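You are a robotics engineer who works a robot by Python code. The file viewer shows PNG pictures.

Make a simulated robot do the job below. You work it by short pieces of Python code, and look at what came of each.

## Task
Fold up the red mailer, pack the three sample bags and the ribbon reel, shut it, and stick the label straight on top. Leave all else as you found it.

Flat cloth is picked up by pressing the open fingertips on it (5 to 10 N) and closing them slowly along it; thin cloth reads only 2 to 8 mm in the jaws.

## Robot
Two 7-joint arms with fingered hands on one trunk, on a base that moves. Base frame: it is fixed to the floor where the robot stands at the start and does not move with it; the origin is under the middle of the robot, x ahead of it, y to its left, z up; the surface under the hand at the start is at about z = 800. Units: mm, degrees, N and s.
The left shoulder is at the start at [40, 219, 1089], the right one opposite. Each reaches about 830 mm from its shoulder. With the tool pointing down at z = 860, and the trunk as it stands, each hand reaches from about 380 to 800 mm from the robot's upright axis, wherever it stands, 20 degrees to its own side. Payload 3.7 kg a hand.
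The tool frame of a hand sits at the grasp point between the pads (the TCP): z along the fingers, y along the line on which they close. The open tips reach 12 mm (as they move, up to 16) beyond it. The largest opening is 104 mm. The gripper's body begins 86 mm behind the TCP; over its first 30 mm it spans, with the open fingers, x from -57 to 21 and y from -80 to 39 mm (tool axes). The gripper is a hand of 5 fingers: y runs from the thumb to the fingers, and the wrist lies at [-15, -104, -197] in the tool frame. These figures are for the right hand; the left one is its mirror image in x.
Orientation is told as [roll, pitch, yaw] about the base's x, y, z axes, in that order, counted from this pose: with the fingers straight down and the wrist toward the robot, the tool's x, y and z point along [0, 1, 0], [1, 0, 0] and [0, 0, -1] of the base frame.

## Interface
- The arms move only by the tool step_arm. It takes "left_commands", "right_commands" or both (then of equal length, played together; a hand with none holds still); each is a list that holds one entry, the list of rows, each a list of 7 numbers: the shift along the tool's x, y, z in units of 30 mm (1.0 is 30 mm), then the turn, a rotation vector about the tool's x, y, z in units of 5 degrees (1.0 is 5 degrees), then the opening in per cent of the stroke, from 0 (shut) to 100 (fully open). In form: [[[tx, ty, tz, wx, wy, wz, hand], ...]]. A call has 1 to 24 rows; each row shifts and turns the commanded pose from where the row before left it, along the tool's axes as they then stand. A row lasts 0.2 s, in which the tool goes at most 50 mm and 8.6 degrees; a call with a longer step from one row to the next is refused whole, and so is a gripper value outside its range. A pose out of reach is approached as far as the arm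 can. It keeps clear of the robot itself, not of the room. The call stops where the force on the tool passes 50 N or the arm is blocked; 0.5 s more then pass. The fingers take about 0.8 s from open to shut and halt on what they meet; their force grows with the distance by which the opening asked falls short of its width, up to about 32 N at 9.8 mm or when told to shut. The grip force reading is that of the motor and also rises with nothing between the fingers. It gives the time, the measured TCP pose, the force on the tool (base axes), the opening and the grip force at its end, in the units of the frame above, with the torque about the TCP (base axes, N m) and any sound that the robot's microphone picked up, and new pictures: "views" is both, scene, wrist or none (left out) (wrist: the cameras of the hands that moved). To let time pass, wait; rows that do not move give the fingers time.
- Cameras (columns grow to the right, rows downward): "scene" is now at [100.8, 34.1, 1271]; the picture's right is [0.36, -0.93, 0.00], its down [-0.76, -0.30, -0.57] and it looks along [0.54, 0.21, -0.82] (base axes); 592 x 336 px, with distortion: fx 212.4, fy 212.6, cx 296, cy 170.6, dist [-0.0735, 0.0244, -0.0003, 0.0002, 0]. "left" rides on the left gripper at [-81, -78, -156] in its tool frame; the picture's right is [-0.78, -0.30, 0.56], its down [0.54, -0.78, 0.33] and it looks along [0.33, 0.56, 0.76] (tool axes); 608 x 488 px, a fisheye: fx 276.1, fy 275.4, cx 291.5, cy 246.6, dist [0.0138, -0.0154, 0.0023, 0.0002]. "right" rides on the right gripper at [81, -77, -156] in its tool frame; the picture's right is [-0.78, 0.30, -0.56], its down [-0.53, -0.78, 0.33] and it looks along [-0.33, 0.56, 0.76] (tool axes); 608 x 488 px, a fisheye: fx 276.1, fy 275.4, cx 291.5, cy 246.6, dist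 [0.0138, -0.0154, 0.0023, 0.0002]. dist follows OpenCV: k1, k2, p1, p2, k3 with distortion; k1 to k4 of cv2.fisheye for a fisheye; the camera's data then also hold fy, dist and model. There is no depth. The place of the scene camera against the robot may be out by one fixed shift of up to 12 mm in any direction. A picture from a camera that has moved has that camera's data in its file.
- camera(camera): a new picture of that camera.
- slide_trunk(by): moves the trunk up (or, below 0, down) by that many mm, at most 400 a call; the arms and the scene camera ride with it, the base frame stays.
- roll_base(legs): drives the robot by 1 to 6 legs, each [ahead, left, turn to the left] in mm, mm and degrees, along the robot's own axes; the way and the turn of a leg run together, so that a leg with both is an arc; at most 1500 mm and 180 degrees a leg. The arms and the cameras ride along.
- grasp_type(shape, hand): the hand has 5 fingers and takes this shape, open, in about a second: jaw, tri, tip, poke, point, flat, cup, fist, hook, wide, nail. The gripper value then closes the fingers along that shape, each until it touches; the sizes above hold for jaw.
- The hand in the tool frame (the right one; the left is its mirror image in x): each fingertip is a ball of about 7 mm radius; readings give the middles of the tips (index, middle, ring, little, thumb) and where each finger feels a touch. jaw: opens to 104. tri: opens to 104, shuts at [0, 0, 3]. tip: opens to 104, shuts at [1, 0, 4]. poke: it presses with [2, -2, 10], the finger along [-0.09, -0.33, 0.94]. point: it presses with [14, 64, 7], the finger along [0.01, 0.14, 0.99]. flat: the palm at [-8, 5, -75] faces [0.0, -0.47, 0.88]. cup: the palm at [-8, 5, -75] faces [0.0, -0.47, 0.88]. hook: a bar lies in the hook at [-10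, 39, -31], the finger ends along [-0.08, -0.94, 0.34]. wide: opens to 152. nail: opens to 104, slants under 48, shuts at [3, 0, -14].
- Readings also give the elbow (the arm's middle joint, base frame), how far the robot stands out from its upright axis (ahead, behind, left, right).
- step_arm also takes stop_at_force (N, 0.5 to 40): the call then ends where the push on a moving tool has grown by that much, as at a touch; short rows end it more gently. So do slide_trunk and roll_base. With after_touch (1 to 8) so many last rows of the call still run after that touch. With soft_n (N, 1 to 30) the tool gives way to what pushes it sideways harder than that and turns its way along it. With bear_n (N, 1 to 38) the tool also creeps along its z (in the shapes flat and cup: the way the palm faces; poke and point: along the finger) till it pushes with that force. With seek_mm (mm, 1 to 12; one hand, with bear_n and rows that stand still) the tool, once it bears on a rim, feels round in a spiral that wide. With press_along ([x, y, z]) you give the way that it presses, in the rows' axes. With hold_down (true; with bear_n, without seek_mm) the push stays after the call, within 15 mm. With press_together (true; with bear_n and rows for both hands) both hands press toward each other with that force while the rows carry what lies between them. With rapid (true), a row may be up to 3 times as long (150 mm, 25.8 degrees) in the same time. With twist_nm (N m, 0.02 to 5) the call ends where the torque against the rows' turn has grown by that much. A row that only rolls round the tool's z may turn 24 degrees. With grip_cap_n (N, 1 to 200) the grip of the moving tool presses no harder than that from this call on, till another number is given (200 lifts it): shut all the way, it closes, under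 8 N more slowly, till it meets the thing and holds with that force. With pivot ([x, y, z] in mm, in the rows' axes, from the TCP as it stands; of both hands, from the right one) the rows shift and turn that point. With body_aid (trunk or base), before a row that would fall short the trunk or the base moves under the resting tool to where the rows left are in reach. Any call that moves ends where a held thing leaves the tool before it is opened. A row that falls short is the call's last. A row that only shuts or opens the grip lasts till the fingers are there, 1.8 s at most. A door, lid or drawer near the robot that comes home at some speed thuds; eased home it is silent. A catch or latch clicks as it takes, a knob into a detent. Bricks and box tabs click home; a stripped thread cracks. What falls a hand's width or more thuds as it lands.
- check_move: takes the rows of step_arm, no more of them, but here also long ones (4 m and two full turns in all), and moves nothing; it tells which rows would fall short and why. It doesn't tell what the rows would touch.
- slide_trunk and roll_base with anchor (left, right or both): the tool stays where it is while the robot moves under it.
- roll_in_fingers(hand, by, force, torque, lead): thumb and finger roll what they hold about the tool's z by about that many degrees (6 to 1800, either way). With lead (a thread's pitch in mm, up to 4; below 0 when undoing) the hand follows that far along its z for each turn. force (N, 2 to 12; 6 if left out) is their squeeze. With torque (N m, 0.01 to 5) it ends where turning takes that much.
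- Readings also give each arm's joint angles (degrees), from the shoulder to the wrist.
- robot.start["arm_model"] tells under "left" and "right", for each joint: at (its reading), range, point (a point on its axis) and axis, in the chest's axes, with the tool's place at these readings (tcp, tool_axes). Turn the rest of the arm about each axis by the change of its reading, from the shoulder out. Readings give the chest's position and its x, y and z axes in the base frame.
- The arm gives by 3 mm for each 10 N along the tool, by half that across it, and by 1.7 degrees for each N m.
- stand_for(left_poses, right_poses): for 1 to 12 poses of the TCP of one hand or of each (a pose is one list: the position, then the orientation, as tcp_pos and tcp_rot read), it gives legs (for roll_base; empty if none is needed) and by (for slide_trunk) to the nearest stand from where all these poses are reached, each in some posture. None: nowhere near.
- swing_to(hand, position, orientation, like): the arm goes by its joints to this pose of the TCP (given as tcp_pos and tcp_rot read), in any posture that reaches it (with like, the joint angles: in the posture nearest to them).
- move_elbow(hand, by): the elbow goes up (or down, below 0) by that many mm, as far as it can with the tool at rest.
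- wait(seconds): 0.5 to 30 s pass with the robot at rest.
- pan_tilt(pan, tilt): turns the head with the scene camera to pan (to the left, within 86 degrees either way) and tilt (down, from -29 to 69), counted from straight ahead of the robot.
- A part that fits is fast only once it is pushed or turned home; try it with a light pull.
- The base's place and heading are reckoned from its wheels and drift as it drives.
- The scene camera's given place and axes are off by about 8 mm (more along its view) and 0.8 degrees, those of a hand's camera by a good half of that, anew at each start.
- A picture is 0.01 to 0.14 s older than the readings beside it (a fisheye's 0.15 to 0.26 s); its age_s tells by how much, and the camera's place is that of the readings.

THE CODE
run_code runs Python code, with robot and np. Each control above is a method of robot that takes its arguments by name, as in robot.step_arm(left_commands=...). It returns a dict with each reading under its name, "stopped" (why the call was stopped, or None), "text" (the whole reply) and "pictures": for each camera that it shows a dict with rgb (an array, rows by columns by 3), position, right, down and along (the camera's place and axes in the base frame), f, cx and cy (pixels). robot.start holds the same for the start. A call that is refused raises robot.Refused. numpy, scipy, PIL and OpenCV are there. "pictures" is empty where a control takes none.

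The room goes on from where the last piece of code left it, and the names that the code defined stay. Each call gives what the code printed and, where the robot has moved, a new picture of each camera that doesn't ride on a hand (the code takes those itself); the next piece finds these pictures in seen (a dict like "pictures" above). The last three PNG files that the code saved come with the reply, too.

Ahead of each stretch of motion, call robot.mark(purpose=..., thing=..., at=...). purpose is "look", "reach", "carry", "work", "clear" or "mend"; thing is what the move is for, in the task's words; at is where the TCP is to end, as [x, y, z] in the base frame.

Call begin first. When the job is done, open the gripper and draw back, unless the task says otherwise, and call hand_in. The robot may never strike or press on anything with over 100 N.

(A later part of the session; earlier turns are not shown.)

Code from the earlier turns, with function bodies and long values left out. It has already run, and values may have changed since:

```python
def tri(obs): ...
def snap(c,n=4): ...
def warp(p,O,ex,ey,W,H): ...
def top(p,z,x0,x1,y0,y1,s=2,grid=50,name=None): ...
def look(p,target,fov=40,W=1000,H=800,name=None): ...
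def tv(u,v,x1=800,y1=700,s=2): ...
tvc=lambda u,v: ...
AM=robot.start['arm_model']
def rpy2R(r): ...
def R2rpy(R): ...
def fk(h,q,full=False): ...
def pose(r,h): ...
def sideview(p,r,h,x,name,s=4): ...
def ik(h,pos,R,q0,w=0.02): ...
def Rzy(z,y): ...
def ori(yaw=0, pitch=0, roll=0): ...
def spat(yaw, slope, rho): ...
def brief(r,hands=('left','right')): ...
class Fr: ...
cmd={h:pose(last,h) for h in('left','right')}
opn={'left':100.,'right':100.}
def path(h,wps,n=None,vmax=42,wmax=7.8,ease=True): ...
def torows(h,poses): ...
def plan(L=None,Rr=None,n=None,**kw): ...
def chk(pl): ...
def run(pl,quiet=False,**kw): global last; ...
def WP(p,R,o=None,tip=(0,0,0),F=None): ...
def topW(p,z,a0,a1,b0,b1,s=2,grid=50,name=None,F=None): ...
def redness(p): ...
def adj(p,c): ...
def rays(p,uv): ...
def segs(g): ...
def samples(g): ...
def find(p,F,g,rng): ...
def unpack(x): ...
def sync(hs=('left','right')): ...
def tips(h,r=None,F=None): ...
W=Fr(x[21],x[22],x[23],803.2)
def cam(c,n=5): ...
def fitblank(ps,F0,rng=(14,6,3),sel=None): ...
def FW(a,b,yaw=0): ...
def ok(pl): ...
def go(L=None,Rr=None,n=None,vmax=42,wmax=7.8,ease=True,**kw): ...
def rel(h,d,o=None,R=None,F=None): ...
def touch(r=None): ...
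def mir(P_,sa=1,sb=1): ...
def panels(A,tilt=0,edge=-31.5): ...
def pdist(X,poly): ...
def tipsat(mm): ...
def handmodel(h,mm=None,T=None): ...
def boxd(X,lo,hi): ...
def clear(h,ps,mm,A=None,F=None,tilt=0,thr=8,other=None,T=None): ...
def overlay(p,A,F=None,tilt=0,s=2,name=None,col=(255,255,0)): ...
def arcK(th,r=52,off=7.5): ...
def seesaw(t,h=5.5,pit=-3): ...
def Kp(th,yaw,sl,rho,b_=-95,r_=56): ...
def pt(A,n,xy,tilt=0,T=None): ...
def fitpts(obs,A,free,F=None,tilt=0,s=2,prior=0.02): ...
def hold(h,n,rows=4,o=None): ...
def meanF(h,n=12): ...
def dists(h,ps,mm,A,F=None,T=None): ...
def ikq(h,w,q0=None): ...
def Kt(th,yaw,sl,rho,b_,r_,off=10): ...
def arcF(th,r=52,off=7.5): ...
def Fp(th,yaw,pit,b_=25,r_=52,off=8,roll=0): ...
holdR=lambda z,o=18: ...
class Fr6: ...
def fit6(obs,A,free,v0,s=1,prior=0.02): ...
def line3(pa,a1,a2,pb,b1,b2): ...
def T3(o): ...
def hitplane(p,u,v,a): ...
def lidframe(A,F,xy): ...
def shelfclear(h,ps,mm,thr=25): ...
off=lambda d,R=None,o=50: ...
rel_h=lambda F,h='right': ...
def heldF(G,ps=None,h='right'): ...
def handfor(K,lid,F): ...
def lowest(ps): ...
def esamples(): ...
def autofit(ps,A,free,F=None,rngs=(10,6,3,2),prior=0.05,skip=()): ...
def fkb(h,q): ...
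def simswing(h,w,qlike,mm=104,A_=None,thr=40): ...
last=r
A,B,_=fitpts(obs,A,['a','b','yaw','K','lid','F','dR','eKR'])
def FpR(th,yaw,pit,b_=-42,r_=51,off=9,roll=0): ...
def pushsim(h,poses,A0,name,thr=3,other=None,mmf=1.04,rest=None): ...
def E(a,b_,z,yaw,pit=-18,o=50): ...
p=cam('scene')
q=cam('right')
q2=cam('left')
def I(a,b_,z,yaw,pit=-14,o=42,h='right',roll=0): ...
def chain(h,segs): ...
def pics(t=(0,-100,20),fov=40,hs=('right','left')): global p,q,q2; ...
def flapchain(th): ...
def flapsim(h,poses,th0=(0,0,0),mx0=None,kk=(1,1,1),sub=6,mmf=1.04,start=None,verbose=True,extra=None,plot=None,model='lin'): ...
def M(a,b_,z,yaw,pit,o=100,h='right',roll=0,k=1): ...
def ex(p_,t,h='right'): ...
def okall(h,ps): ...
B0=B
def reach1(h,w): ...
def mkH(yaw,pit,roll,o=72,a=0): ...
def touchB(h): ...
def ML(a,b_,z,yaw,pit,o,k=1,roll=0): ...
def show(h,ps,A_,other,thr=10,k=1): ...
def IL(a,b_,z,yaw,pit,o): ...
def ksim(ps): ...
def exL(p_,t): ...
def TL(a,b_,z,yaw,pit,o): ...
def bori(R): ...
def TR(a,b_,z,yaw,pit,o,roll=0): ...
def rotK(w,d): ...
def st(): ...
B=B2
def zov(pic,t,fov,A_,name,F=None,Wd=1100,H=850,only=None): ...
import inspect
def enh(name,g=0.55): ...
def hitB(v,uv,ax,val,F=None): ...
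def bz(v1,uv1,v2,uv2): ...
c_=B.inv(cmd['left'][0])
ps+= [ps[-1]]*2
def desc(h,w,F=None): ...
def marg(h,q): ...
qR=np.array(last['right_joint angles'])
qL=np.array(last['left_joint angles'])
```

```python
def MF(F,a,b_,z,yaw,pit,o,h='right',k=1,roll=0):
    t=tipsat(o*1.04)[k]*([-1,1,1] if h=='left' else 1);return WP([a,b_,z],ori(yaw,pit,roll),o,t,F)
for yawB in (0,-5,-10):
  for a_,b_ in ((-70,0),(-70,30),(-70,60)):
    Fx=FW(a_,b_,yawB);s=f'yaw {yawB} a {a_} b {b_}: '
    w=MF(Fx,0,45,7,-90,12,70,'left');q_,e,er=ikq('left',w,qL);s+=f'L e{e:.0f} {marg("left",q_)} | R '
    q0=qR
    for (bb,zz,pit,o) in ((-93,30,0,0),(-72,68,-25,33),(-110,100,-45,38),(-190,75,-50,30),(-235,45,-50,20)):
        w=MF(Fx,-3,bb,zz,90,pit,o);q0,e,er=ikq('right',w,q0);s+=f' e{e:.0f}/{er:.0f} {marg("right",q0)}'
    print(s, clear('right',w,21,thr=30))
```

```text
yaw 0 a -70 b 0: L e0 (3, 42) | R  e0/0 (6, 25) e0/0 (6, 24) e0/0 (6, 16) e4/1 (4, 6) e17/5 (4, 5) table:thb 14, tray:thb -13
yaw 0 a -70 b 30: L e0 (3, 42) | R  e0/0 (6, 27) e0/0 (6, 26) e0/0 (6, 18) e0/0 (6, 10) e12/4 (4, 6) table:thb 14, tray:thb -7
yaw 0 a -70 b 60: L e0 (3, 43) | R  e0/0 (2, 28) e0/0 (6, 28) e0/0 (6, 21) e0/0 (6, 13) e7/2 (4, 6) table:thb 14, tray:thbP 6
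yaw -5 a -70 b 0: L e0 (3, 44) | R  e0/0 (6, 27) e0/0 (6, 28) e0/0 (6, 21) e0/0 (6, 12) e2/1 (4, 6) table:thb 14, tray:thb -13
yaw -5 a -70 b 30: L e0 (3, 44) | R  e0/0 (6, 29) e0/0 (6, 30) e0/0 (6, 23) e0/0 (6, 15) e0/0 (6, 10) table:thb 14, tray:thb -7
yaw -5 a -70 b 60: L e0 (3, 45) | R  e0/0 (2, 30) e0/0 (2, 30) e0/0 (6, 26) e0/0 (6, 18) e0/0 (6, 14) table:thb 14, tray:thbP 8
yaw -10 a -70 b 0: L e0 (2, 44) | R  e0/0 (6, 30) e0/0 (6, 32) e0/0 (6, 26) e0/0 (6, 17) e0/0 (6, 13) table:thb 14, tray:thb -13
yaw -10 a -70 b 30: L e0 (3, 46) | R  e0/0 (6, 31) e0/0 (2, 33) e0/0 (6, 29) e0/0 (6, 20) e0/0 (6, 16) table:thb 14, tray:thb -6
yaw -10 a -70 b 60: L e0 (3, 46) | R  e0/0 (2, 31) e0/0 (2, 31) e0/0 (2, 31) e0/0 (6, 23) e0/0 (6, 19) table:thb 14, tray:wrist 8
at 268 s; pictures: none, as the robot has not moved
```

```python
Bn=FW(-68,75,-6)
sync(('right',));pR,RR=cmd['right'];cmd['right']=(pR+[0,0,-12],RR);opn['right']=73
dirR=B.R@np.array([np.cos(np.radians(22)),np.sin(np.radians(22)),0])
wr=[(pR+[0,0,3]-dirR*1,RR,76),(pR+[0,0,30]-dirR*4,RR,84),(pR+[0,0,72]-dirR*2,RR,78),
    WP([-125,-125,125],ori(62,-8),55),MF(Bn,-3,-240,135,88,-35,30),MF(Bn,-3,-268,105,90,-45,22)]
sR=path('right',wr,vmax=24,wmax=6);n=len(sR);print(n)
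sync(('left',));pL,RL_=cmd['left'];relp=B.inv(pL);relR=B.R.T@RL_
cmd['left']=(pL+[0,0,-7.5],RL_)
def heldpose(F,dz): return (F.p(relp+[0,0,dz]),F.R@relR,0)
w0=W.inv(B.o);y0=B.yaw-W.yaw
k0=next(i for i,p_ in enumerate(sR) if p_[0][2]-pR[2]>62);print(k0)
sL=[];Fs=[]
for i in range(n):
    t=np.clip((i-k0)/(n-1-k0-1),0,1);t=t*t*(3-2*t)
    Fx=FW(w0[0]+(-68-w0[0])*t,w0[1]+(75-w0[1])*t,y0+(-6-y0)*t);Fs.append(Fx)
    dz=np.interp(i,[0,k0-2,k0,n-4,n-1],[-7.5,-7.5,3,3,-5])
    sL.append(heldpose(Fx,dz))
A1=dict(A,F=83,oR=32)
for i in range(n):
    print(i,np.round(W.inv(sR[i][0])),np.round(W.inv(sL[i][0])),clear('right',sR[i],sR[i][2]*1.04,A1,F=Fs[i],thr=14,other=('left',sL[i],9)),'|',clear('left',sL[i],9,None,thr=20))
print(ok({'left':sL,'right':sR}))
```

```text
19
4
0 [-115.  -92.   16.] [-155.   63.   27.] table:mid -0, base:mid -3, F:thb -7 | table:mid 18
1 [-117.  -93.   36.] [-155.   63.   27.] F:thb 1 | table:mid 18
2 [-118.  -94.   56.] [-155.   63.   27.] F:thb 9 | table:mid 18
3 [-117.  -93.   78.] [-155.   63.   32.]  | 
4 [-116.  -93.   93.] [-155.   63.   37.]  | 
5 [-117.  -96.  104.] [-153.   66.   37.]  | 
6 [-120. -103.  113.] [-150.   72.   37.]  | 
7 [-122. -111.  120.] [-144.   81.   37.]  | 
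8 [-124. -120.  124.] [-137.   92.   37.]  | 
9 [-125. -127.  125.] [-128.  105.   37.]  | 
10 [-124. -135.  125.] [-119.  118.   37.]  | 
11 [-121. -143.  126.] [-110.  132.   37.]  | 
12 [-118. -151.  126.] [-100.  145.   37.]  | 
13 [-114. -160.  126.] [-92. 157.  37.]  | 
14 [-111. -169.  126.] [-84. 166.  37.]  | 
15 [-110. -178.  126.] [-78. 174.  37.]  | 
16 [-110. -189.  122.] [-74. 179.  35.]  | 
17 [-111. -200.  104.] [-72. 181.  32.]  | 
18 [-112. -206.   95.] [-72. 181.  29.]  | 
True
at 268 s; pictures: scene
```

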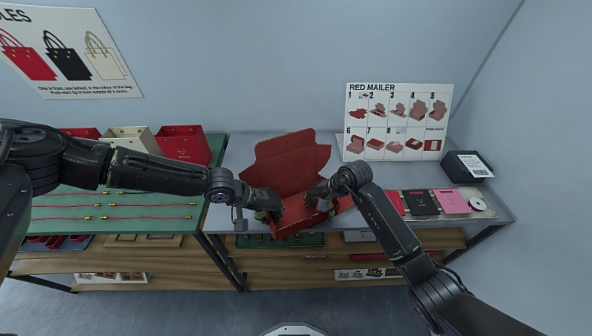

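```python
robot.mark(purpose='carry',thing='red mailer (slide it square onto the table; right hand on to its right flap)',at=[float(v) for v in sL[-1][0]])
r=run({'left':sL,'right':sR})
cmd['left']=sL[-1][:2]
pL2,RL2=pose(last,'left');Rb=RL2@relR.T;yawN=np.degrees(np.arctan2(Rb[1,0],Rb[0,0]))-W.yaw
oN=W.inv(pL2-Rb@relp);print(oN,yawN)
B=FW(oN[0],oN[1],yawN);A.update(F=83,oR=32)
st()
pics((0,-60,40),50)
overlay(q,A,name='r.png');overlay(q2,A,name='l.png');zov(p,(0,-40,60),50,A,'z.png')
```

```text
left W [-70.5 179.6  35.2] err [ 1.9 -1.   5.7] 0.3 F [-0.6  0.8  5.5] open 9.2 grip 31.9
right W [-112.8 -206.3   99.3] err [-1.2 -0.4  4. ] 2.3 F [ 0.5  0.2 -0.1] open 21.6 grip 0.1
time: 271.8 | left_touch: [[-6.0, 5.6, 2.8], [10.4, 4.9, 2.2], [25.6, 3.4, -2.0], -, [0.5, -4.6, 1.0]] | left joints allow a turn about the tool's z of: [60.0, -40.0] | right joints allow a turn about the tool's z of: [70.0, -270.0]
[-66.22643242  74.0980191    0.282413  ] -6.020104876033968
left [[-21.9, 94.2, 31.5], [-5.1, 95.0, 32.9], [11.1, 95.8, 36.7], [28.0, 92.8, 47.3], [-16.5, 112.3, 34.3]] [[-21.3, 99.0, 32.2], [-4.9, 99.7, 32.7], [10.3, 101.1, 36.8], None, [-14.8, 109.1, 34.4]] F [-0.7  0.7  5.5] T [-0.07  0.03  0.  ]
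right [[-22.8, -268.5, 107.8], [-5.6, -267.5, 109.3], [11.0, -270.0, 111.4], [26.9, -276.6, 121.8], [-17.4, -293.4, 87.4]] [] F [ 0.5  0.3 -0.1] T [-0.02 -0.01  0.  ]
at 272 s; pictures: scene, r.png, l.png, z.png
```

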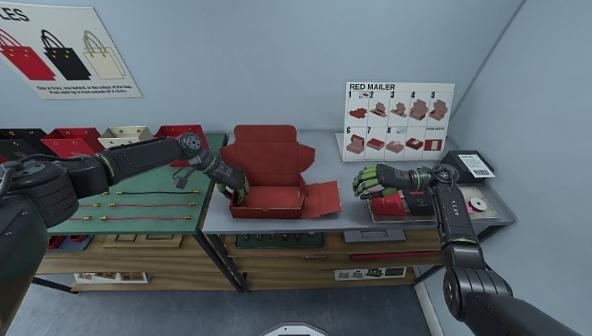

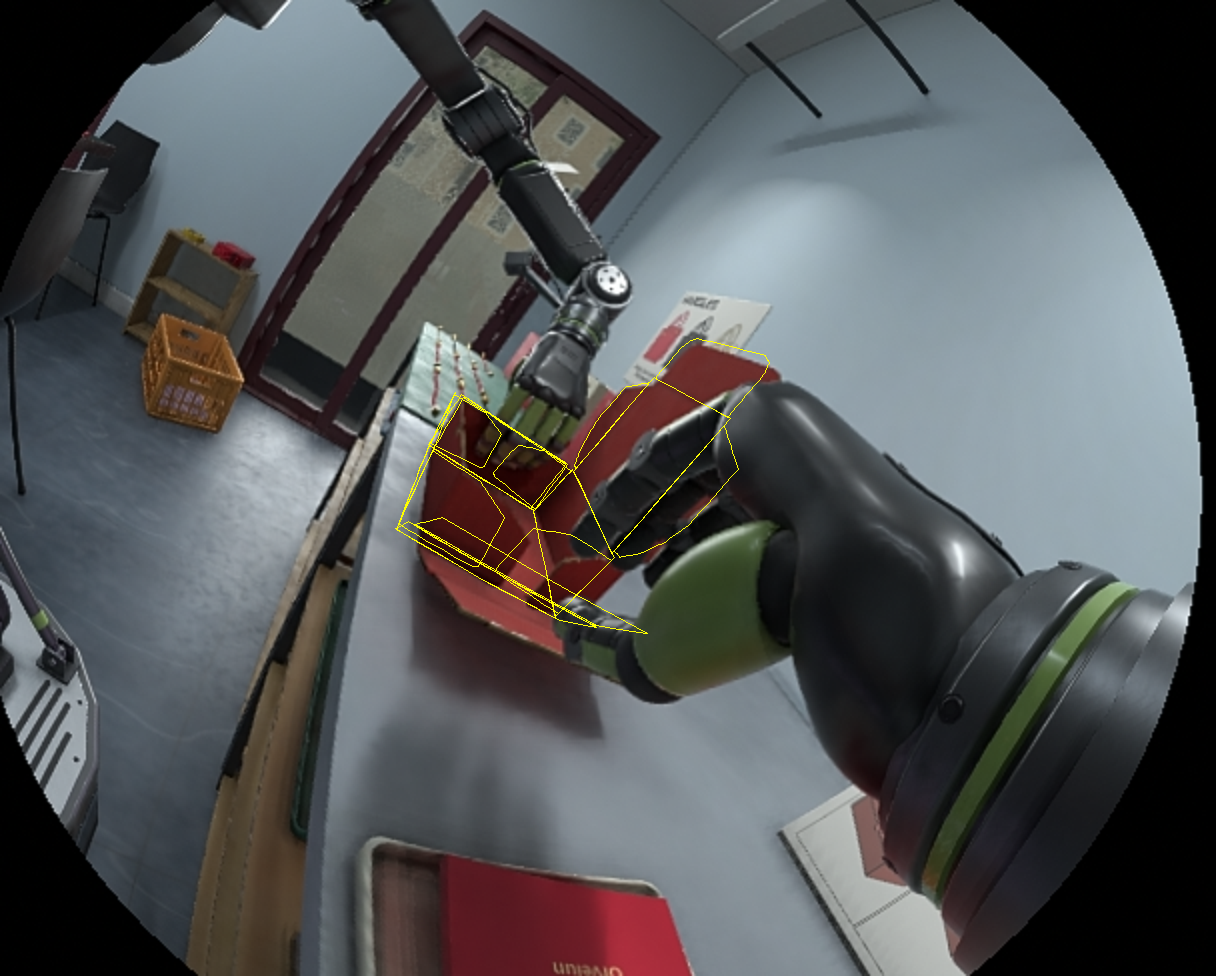

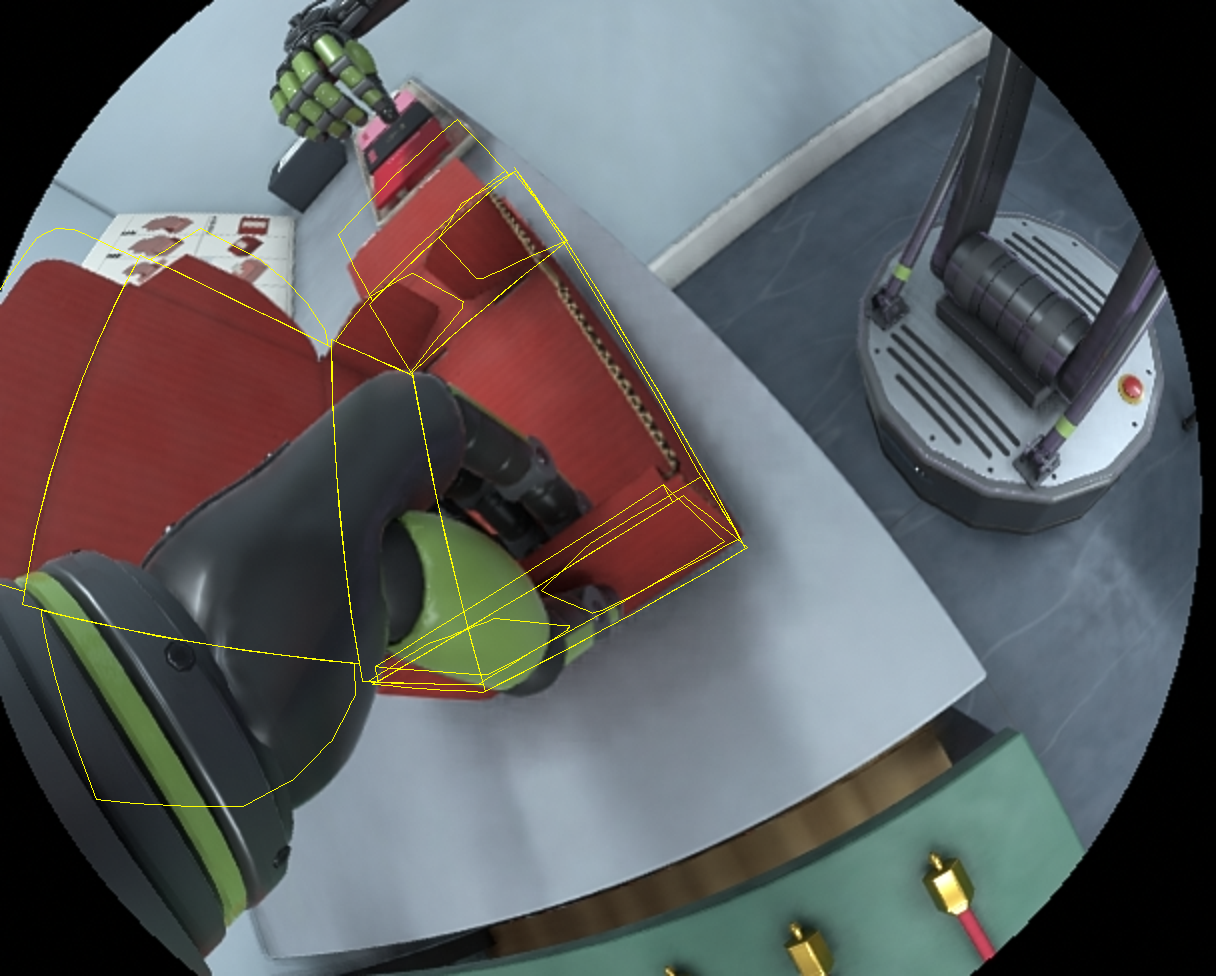

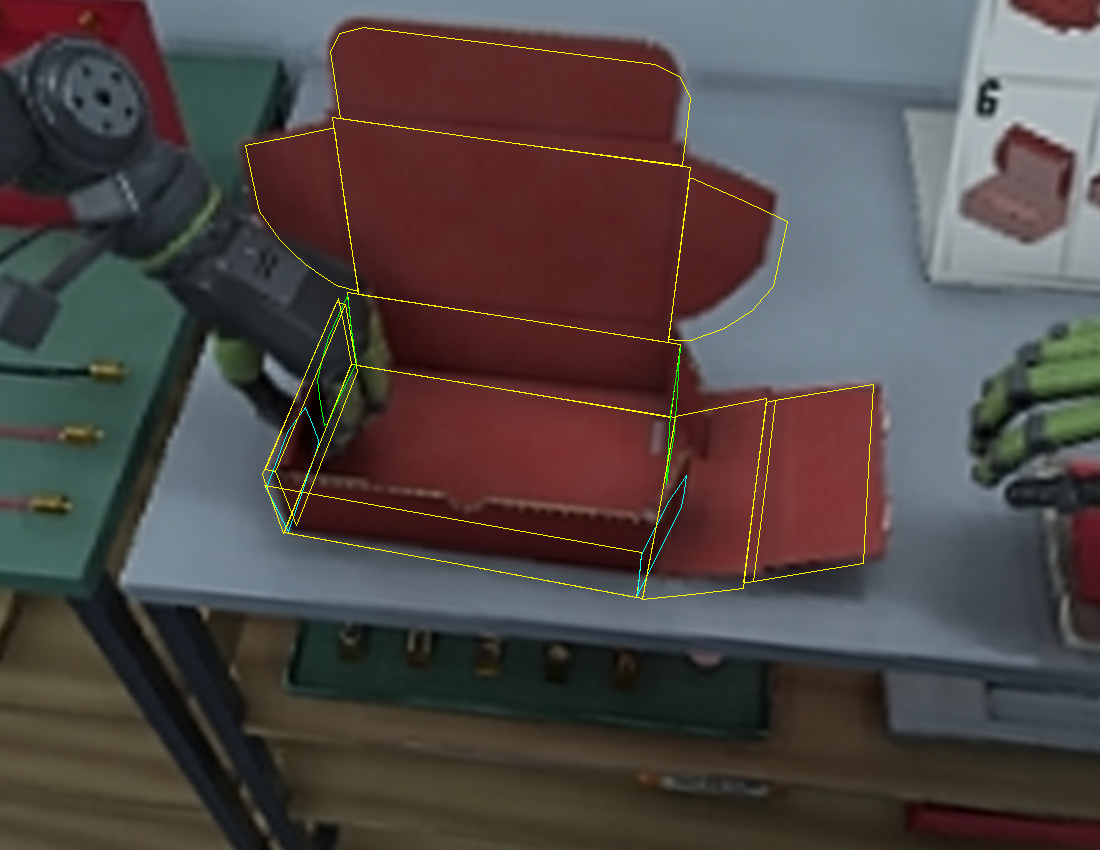

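```python
vs=look(p,B.p((0,-100,30)),30,1100,850,'z.png');enh('z.png',0.7)
vr=look(q,B.p((0,-130,30)),55,1100,850,'r.png');enh('r.png',0.6)
vl=look(q2,B.p((0,-110,30)),45,1100,850,'l.png');enh('l.png',0.6)
```

```text
at 272 s; pictures: z.png, r.png, l.png
```

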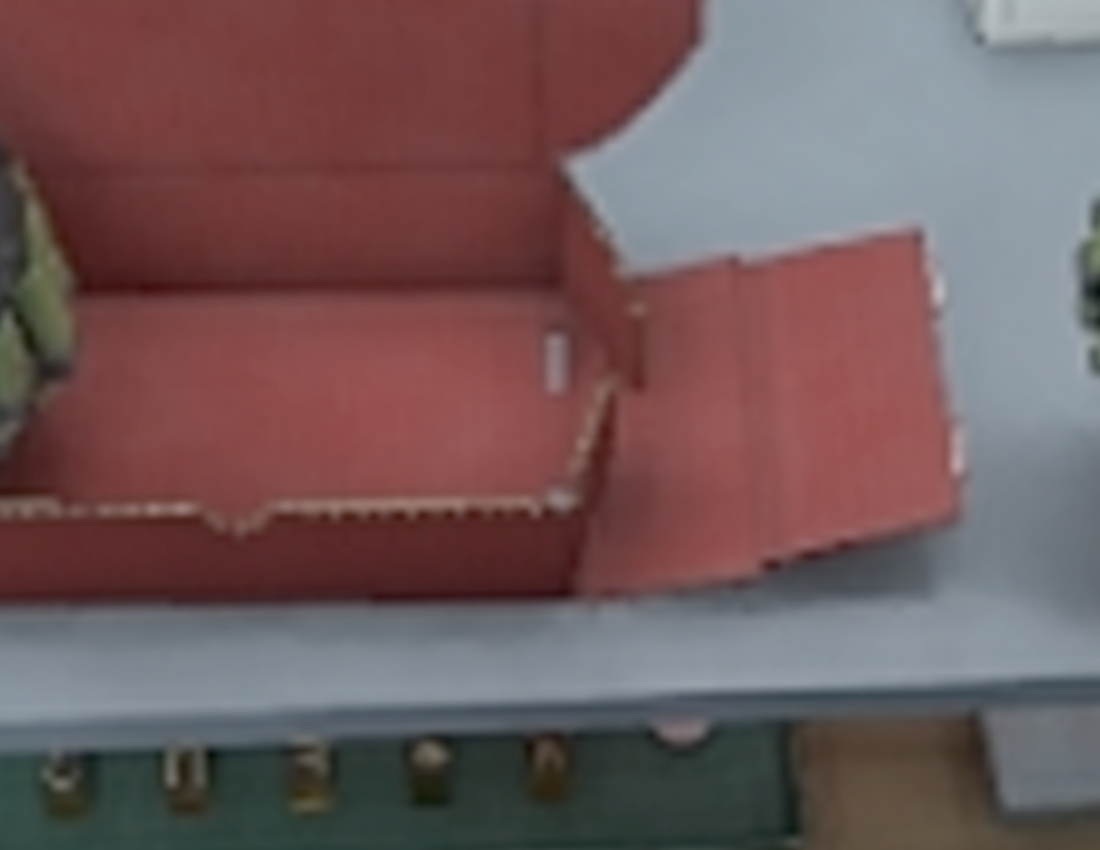

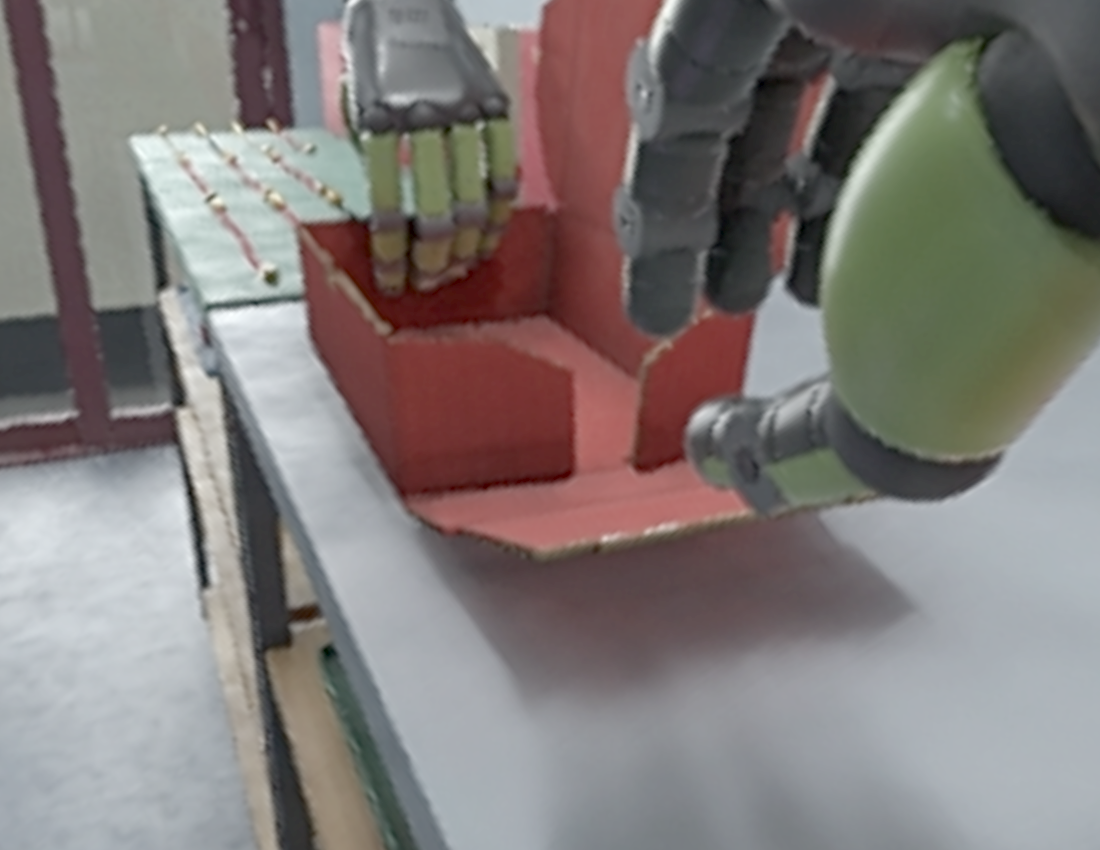

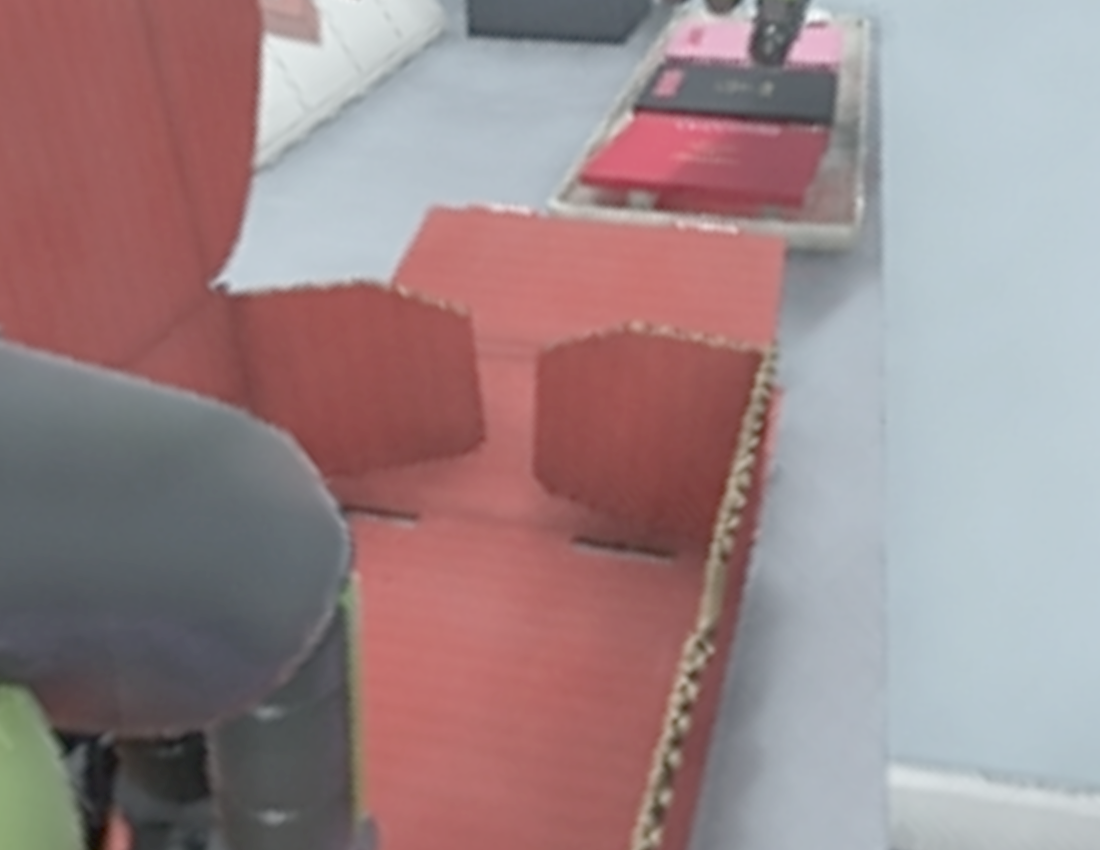

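```python
obs=[(vs,'F',(-129.5,-105),574,500),(vs,'base',(-66.5,-108.5),580,594),(vs,'base',(66.5,-105),565,288),(vs,'K',(129.5,-105),566,165),
(vs,'iR',(61,-239),920,232),(vs,'iR',(-61,-239),958,517),(vs,'oR',(67.5,-171.5),735,258),(vs,'oR',(-67.5,-171.5),760,578),(vs,'eFR',(-111.5,-167),610,383),(vs,'eKR',(111.5,-167),640,310),(vs,'base',(21.5,-101.5),556,392),(vs,'base',(49,-101.5),556,333),
(vr,'F',(-129.5,-105),389,333),(vr,'F',(-129.5,105),301,226),(vr,'base',(-66.5,-108.5),404,502),(vr,'iR',(-61,-239),535,556),(vr,'oR',(-67.5,-171.5),440,532),(vr,'eFR',(-111.5,-167),572,372),(vr,'eKR',(111.5,-167),641,372),(vr,'base',(-66.5,108.5),308,338),(vr,'base',(66.5,101),547,316),
(vl,'F',(-129.5,-105),770,347),(vl,'iR',(61,-239),430,208),(vl,'iR',(-61,-239),785,238),(vl,'eFR',(-111.5,-167),538,355),(vl,'eKR',(111.5,-167),470,312),(vl,'eKR',(72,-167),485,438),(vl,'eFR',(-72,-167),533,472),(vl,'K',(129.5,-105),225,290),(vl,'base',(21.5,-101.5),418,519),(vl,'base',(-21.5,-101.5),574,544),(vl,'base',(-49,-101.5),674,555),(vl,'eFR',(-124.5,-142),635,325),(vl,'eKR',(124.5,-142),375,285)]
A.update(F=87,oR=15,eKR=72,eFR=75)
A2,B2,_=fitpts(obs,A,['a','b','yaw','F','K','eFR','eKR','oR','sR','iR'],s=1)
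zov(p,(0,-100,30),30,A2,'z.png',F=B2);zov(q,(0,-130,30),55,A2,'r.png',F=B2);zov(q2,(0,-110,30),45,A2,'l.png',F=B2)
```

```text
{'a': -58.6, 'b': 72.7, 'yaw': -2.3, 'F': 88.6, 'K': 86.1, 'eFR': 74.7, 'eKR': 62.2, 'oR': 17.0, 'sR': -21.3, 'iR': 26.6} res [ 7.6  9.9  6.5  9.2  1.1  7.5  4.3  3.3  6.6 18.9  0.9  1.3  9.8  8.7
  8.6 11.7  6.1  7.   2.7  2.3  2.6 10.1  3.4  2.2  8.3  2.1  4.6  5.1
  7.6  5.5  6.2  3.9 11.4  6.7]
at 272 s; pictures: z.png, r.png, l.png
```

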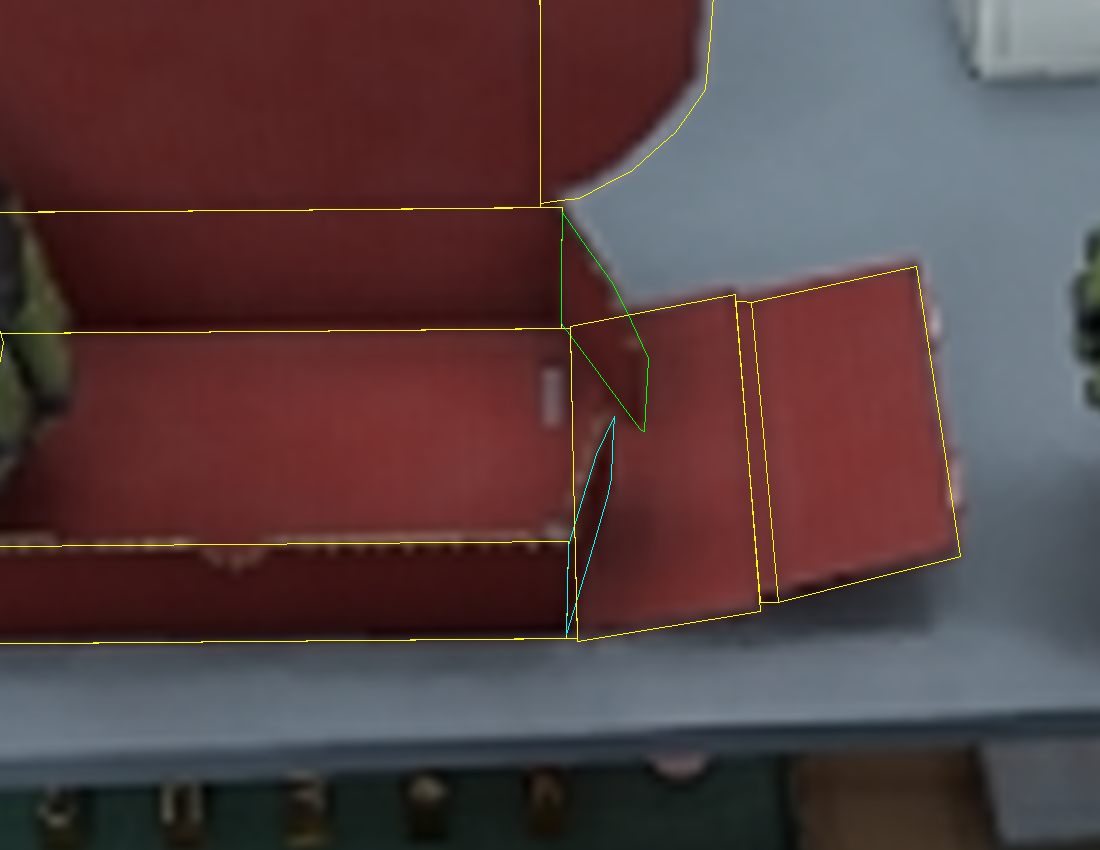

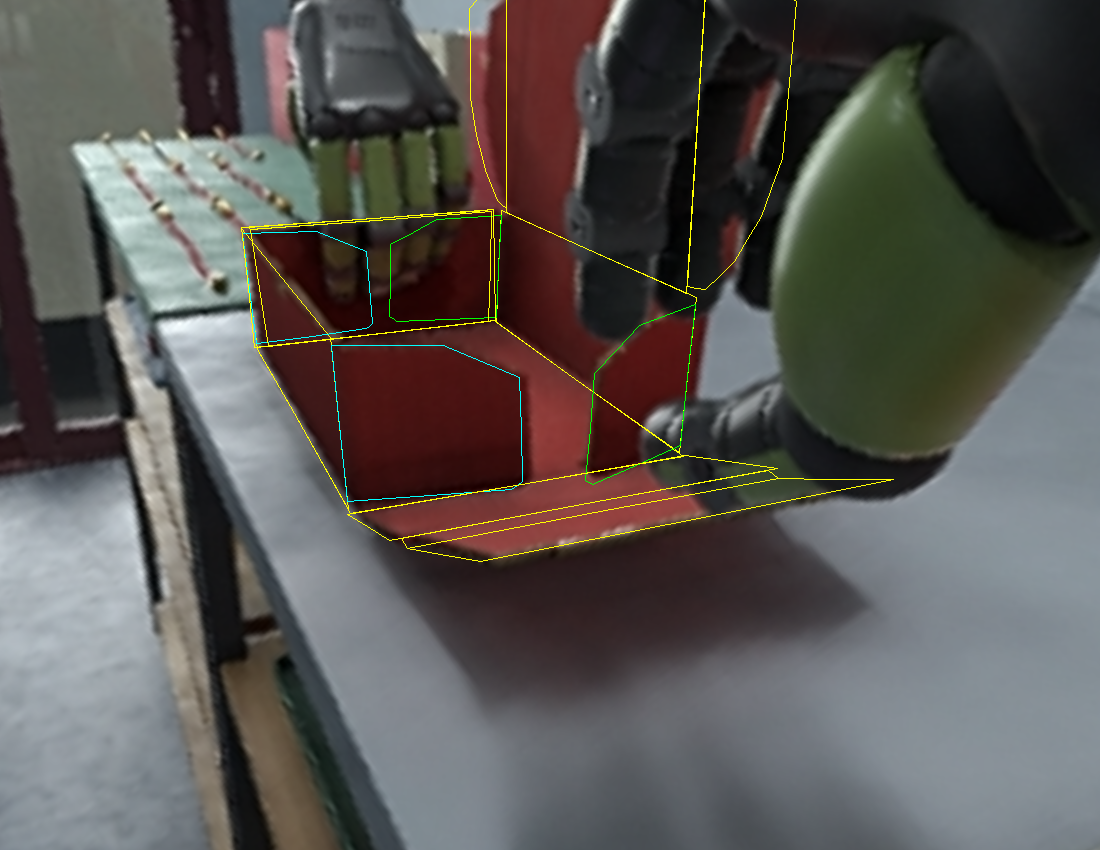

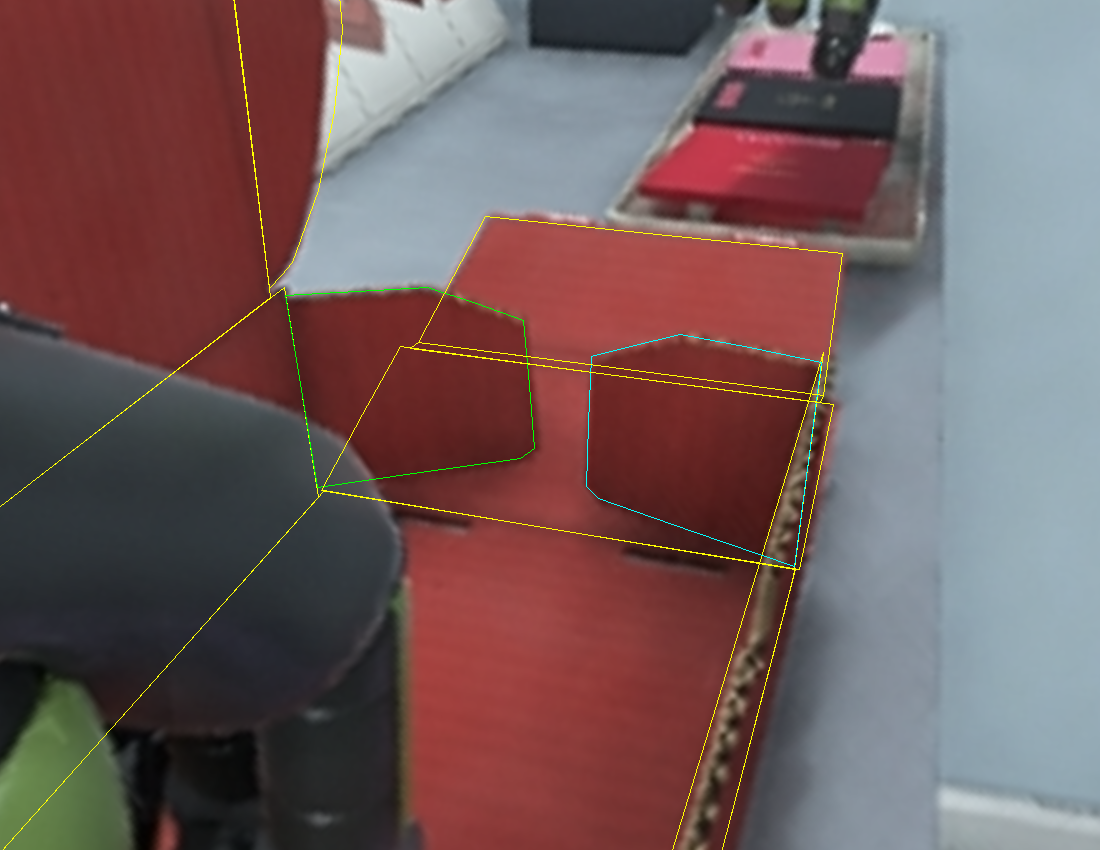

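```python
B=B2;A.update(F=88.6,K=86,eFR=75,eKR=62,oR=16,sR=3,iR=3)
def earang(h,w,A_,n,start):
    N_,X,r=handmodel(h,w[2]*1.04);Xb=B.inv(w[0]+X@w[1].T)
    for e in np.arange(start,160,0.5):
        poly=panels(dict(A_,**{n:e}))[0][n];d=pdist(Xb,poly)-0.8-r
        if d.min()>0: break
        who=N_[d.argmin()],np.round(Xb[d.argmin()])
    else: return 160,None
    return e,(who if e>start else None)
for pit,o,a_,z_ in ((-25,0,-8,24),(-25,15,-8,24),(-25,15,-8,30),(-35,15,-8,28),(-15,30,-8,26)):
    print(pit,o,a_,z_);eF,eK=75,62
    for b_ in np.arange(-160,-60,2.):
        w=M(a_,b_,z_,90,pit,o)
        eF,wF=earang('right',w,A,'eFR',eF);eK,wK=earang('right',w,A,'eKR',eK)
        if b_ in(-150,-140,-120,-100,-90,-84,-80,-76,-72,-68): print('  ',b_,eF,wF,eK,wK,'|',', '.join(s for s in clear('right',w,o*1.04,A,thr=8).split(', ') if not s.startswith('e')))
```

```text
-25 0 -8 24
   -150.0 75.0 None 62.0 None | oR:thb -4, sR:thb -2, iR:thb -2
   -140.0 75.0 None 70.0 ('ring', array([   8., -135.,   45.])) | oR:thb -2, sR:thb 3, iR:thb 4
   -120.0 90.5 ('mid', array([  -8., -114.,   47.])) 89.5 ('ring', array([   9., -114.,   51.])) | oR:thb 4
   -100.0 116.5 ('idx', array([-26., -95.,  53.])) 108.0 ('ring', array([  9., -94.,  51.])) | 
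   -90.0 127.5 ('idx', array([-26., -85.,  53.])) 118.0 ('lit', array([ 24., -90.,  56.])) | 
   -84.0 133.5 ('idx', array([-26., -79.,  53.])) 124.0 ('lit', array([ 24., -84.,  56.])) | 
   -80.0 136.5 ('idx', array([-26., -75.,  53.])) 127.5 ('lit', array([ 24., -80.,  56.])) | 
   -76.0 139.0 ('idx', array([-26., -71.,  47.])) 130.5 ('lit', array([ 24., -76.,  56.])) | 
   -72.0 142.0 ('idx', array([-26., -67.,  47.])) 133.0 ('lit', array([ 24., -72.,  56.])) | 
   -68.0 144.5 ('idx', array([-26., -63.,  47.])) 135.5 ('lit', array([ 24., -70.,  50.])) | 
-25 15 -8 24
   -150.0 75.0 None 62.0 None | table:thb 7, oR:thb 2, sR:thb -1, iR:thb -9
   -140.0 75.0 None 69.0 ('ring', array([   8., -135.,   46.])) | table:thb 7, oR:thb -4, sR:thb -8, iR:thb -7
   -120.0 90.0 ('mid', array([  -8., -114.,   48.])) 88.5 ('ring', array([   8., -115.,   46.])) | table:thb 7, oR:thb -6, sR:thb 2, iR:thb 3
   -100.0 116.5 ('idx', array([-26., -94.,  54.])) 107.5 ('ring', array([  8., -95.,  46.])) | table:thb 7, oR:thb -1
   -90.0 128.0 ('idx', array([-26., -84.,  54.])) 117.5 ('lit', array([ 24., -91.,  56.])) | table:thb 7, oR:thb 2
   -84.0 133.5 ('idx', array([-26., -78.,  54.])) 123.5 ('lit', array([ 24., -85.,  56.])) | table:thb 7, base:thb 6, oR:thb 4
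   -80.0 136.5 ('idx', array([-26., -74.,  48.])) 127.0 ('lit', array([ 24., -81.,  56.])) | table:thb 7, base:thb 5, oR:thb 5
   -76.0 139.5 ('idx', array([-26., -70.,  48.])) 130.0 ('lit', array([ 24., -77.,  56.])) | table:thb 7, base:thb 5, oR:thb 6
   -72.0 142.0 ('idx', array([-26., -66.,  48.])) 132.5 ('lit', array([ 24., -74.,  51.])) | table:thb 7, base:thb 5, oR:thb 8
   -68.0 144.5 ('idx', array([-26., -62.,  48.])) 135.5 ('lit', array([ 24., -70.,  51.])) | table:thb 7, base:thb 5
-25 15 -8 30
   -150.0 75.0 None 62.0 None | oR:thb 1, sR:thb -5, iR:thb -7
   -140.0 75.0 None 68.0 ('ring', array([   8., -135.,   52.])) | oR:thb -6, sR:thb -6, iR:thb -4
   -120.0 90.0 ('mid', array([  -8., -114.,   48.])) 88.5 ('ring', array([   8., -115.,   52.])) | oR:thb -0, sR:thb 6
   -100.0 116.0 ('idx', array([-26., -94.,  54.])) 106.5 ('ring', array([  8., -95.,  52.])) | oR:thb 5
   -90.0 127.5 ('idx', array([-26., -84.,  54.])) 115.0 ('lit', array([ 24., -92.,  57.])) | oR:thb 8
   -84.0 132.5 ('idx', array([-26., -78.,  54.])) 121.0 ('lit', array([ 24., -86.,  57.])) | 
   -80.0 136.0 ('idx', array([-26., -75.,  48.])) 124.5 ('lit', array([ 24., -82.,  57.])) | 
   -76.0 139.0 ('idx', array([-26., -71.,  48.])) 128.0 ('lit', array([ 24., -79.,  51.])) | 
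   -72.0 141.5 ('idx', array([-26., -67.,  48.])) 131.0 ('lit', array([ 24., -75.,  51.])) | 
   -68.0 144.0 ('idx', array([-26., -63.,  48.])) 134.0 ('lit', array([ 24., -71.,  51.])) | 
-35 15 -8 28
   -150.0 75.0 None 62.0 None | table:thb 7, oR:thb 0, sR:thb -1, iR:thb -11
   -140.0 75.0 None 62.5 ('ring', array([   8., -139.,   50.])) | table:thb 7, oR:thb -5, sR:thb -7, iR:thb -9
   -120.0 87.0 ('mid', array([  -8., -117.,   47.])) 85.0 ('ring', array([   8., -119.,   50.])) | table:thb 7, oR:thb -6, sR:thb -1, iR:thb -0
   -100.0 112.0 ('idx', array([-26., -98.,  47.])) 103.5 ('ring', array([  8., -99.,  50.])) | table:thb 7, oR:thb -1, sR:thb 8
   -90.0 123.5 ('idx', array([-26., -88.,  47.])) 112.5 ('ring', array([  8., -89.,  50.])) | table:thb 7, base:thb 6, oR:thb 2
   -84.0 129.5 ('idx', array([-26., -82.,  47.])) 117.0 ('lit', array([ 24., -91.,  54.])) | table:thb 7, base:thb 5, oR:thb 4
   -80.0 133.0 ('idx', array([-26., -78.,  47.])) 121.0 ('lit', array([ 24., -87.,  54.])) | table:thb 7, base:thb 4, oR:thb 5
   -76.0 136.5 ('idx', array([-26., -74.,  47.])) 125.0 ('lit', array([ 24., -83.,  54.])) | table:thb 7, base:thb 4, oR:thb 6
   -72.0 139.5 ('idx', array([-26., -70.,  47.])) 128.5 ('lit', array([ 24., -79.,  54.])) | table:thb 7, base:thb 4
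   -68.0 142.0 ('idx', array([-26., -66.,  47.])) 131.5 ('lit', array([ 24., -75.,  48.])) | table:thb 7, base:thb 4
-15 30 -8 26
   -150.0 75.0 None 62.0 None | oR:mid 7, iR:thb -8
   -140.0 75.0 None 72.0 ('ring', array([   8., -133.,   47.])) | oR:thb 8, sR:thb 2, iR:thb -7
   -120.0 95.5 ('idx', array([ -26., -110.,   55.])) 91.0 ('ring', array([   8., -112.,   53.])) | oR:thb -8, sR:thb -3, iR:thb -2
   -100.0 121.5 ('idx', array([-26., -90.,  55.])) 110.5 ('lit', array([ 24., -97.,  58.])) | oR:thb -2
   -90.0 131.0 ('idx', array([-26., -80.,  55.])) 121.0 ('lit', array([ 24., -87.,  58.])) | oR:thb 1
   -84.0 135.5 ('idx', array([-26., -75.,  50.])) 126.0 ('lit', array([ 24., -81.,  58.])) | oR:thb 2
   -80.0 138.5 ('idx', array([-26., -71.,  50.])) 129.0 ('lit', array([ 24., -79.,  53.])) | oR:thb 3
   -76.0 141.5 ('idx', array([-26., -67.,  50.])) 132.0 ('lit', array([ 24., -75.,  53.])) | oR:thb 4
   -72.0 143.5 ('idx', array([-26., -63.,  50.])) 135.0 ('lit', array([ 24., -71.,  53.])) | oR:thb 5
   -68.0 145.5 ('idx', array([-25., -60.,  44.])) 137.0 ('lit', array([ 24., -67.,  53.])) | oR:thb 7
at 272 s; pictures: none, as the robot has not moved
```

```python
sync(('right',))
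wr=[M(-3,-205,98,90,-32,6),M(-3,-160,56,90,-22,0),M(-3,-134,32,90,-20,0),M(-3,-105,28,90,-20,0),M(-3,-79,27,90,-20,0)]
s1,s2=chain('right',[(wr[:2],dict(vmax=30,wmax=6)),(wr[2:],dict(vmax=14))])
ps=path('right',wr,vmax=18,wmax=5)
LH=('left',pose(last,'left'),9)
eF,eK=75,62
for w in ps:
    eF,wF=earang('right',w,A,'eFR',eF);eK,wK=earang('right',w,A,'eKR',eK)
    print(desc('right',w),eF,eK,'|',', '.join(s for s in clear('right',w,w[2]*1.04,A,thr=10,other=LH).split(', ') if not s.startswith('e')))
if ok({'right':ps}):
    robot.mark(purpose='work',thing='red mailer (fold the two right ears further in)',at=[float(v) for v in ps[-1][0]])
    run({'right':ps});st()
    pics((0,-90,30),30)
    Ax=dict(A,eFR=eF,eKR=eK)
    zov(p,(0,-100,30),30,Ax,'z.png');zov(q,(0,-90,30),55,Ax,'r.png');zov(q2,(0,-100,30),45,Ax,'l.png')
    for n_ in 'zrl': enh(n_+'.png',0.65)
```

```text
idx [ -43. -258.  108.] mid [ -27. -259.  107.] thb [ -40. -286.   84.] ori [  2. -42.  85.] o 20 75.0 62.0 | 
idx [ -35. -245.  106.] mid [ -18. -246.  106.] thb [ -31. -271.   86.] ori [  1. -40.  87.] o 17 75.0 62.0 | 
idx [ -28. -232.  104.] mid [ -11. -233.  103.] thb [ -23. -256.   87.] ori [  1. -37.  88.] o 14 75.0 62.0 | 
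idx [ -23. -220.  102.] mid [  -6. -220.  101.] thb [ -18. -242.   87.] ori [  0. -35.  89.] o 10 75.0 62.0 | 
idx [ -20. -209.   99.] mid [  -3. -209.   99.] thb [ -14. -228.   88.] ori [  0. -33.  90.] o 7 75.0 62.0 | 
idx [ -20. -197.   95.] mid [  -3. -197.   95.] thb [ -14. -215.   86.] ori [  0. -30.  90.] o 5 75.0 62.0 | 
idx [ -19. -186.   86.] mid [  -3. -186.   86.] thb [ -14. -203.   78.] ori [  0. -28.  90.] o 4 75.0 62.0 | 
idx [ -20. -175.   73.] mid [  -3. -175.   73.] thb [ -14. -191.   67.] ori [  0. -25.  90.] o 2 75.0 62.0 | 
idx [ -20. -164.   61.] mid [  -3. -164.   61.] thb [ -14. -179.   55.] ori [  0. -23.  90.] o 1 75.0 62.0 | 
idx [ -20. -154.   49.] mid [  -3. -154.   49.] thb [ -14. -168.   45.] ori [  0. -22.  90.] o 0 75.0 62.0 | 
idx [ -20. -143.   38.] mid [  -3. -143.   38.] thb [ -14. -157.   33.] ori [  0. -21.  90.] o 0 75.0 64.5 | 
idx [ -20. -131.   31.] mid [  -3. -131.   31.] thb [ -14. -145.   27.] ori [  0. -20.  90.] o 0 80.0 80.0 | oR:thb 9
idx [ -20. -116.   29.] mid [  -3. -116.   29.] thb [ -14. -130.   25.] ori [  0. -20.  90.] o 0 97.0 95.5 | 
idx [ -20. -101.   28.] mid [  -3. -101.   28.] thb [ -14. -115.   24.] ori [  0. -20.  90.] o 0 115.0 111.0 | 
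idx [-20. -86.  27.] mid [ -3. -86.  27.] thb [ -14. -100.   23.] ori [  0. -20.  90.] o 0 129.5 127.5 | 
idx [-20. -79.  27.] mid [ -3. -79.  27.] thb [-14. -93.  23.] ori [  0. -20.  90.] o 0 134.5 133.0 | 
right W [-75.3 -13.5  28.4] err [0.8 0.1 0. ] 0.3 F [ 1.  -0.3  2.4] open 0.0 grip 31.7
time: 275.6 | left_touch: [[-6.0, 5.2, 3.0], [10.3, 5.8, 1.8], [27.7, 3.4, -1.9], -, [-0.2, -4.9, 1.3]] | right_touch: [[13.1, 19.5, -9.9], -, -, [-51.3, 17.7, -23.4], -] | right joints allow a turn about the tool's z of: [60.0, -40.0]
left [[-23.4, 96.5, 31.5], [-6.6, 96.2, 32.9], [9.6, 95.9, 36.7], [26.2, 91.7, 47.3], [-15.3, 113.2, 34.0]] [[-22.5, 101.7, 32.0], [-6.3, 100.0, 33.0], [11.3, 101.1, 36.6], None, [-16.1, 111.3, 34.1]] F [-1.7  1.1  5.7] T [-0.03  0.03 -0.02]
right [[-21.1, -79.3, 27.0], [-5.6, -82.4, 26.5], [14.1, -81.9, 30.6], [30.3, -87.0, 41.4], [-13.1, -83.6, 29.5]] [[-26.3, -72.0, 44.4], None, None, [38.1, -78.1, 56.4], None] F [ 1.  -0.3  2.4] T [-0.01 -0.01 -0.03]
at 276 s; pictures: scene, z.png, r.png, l.png
```

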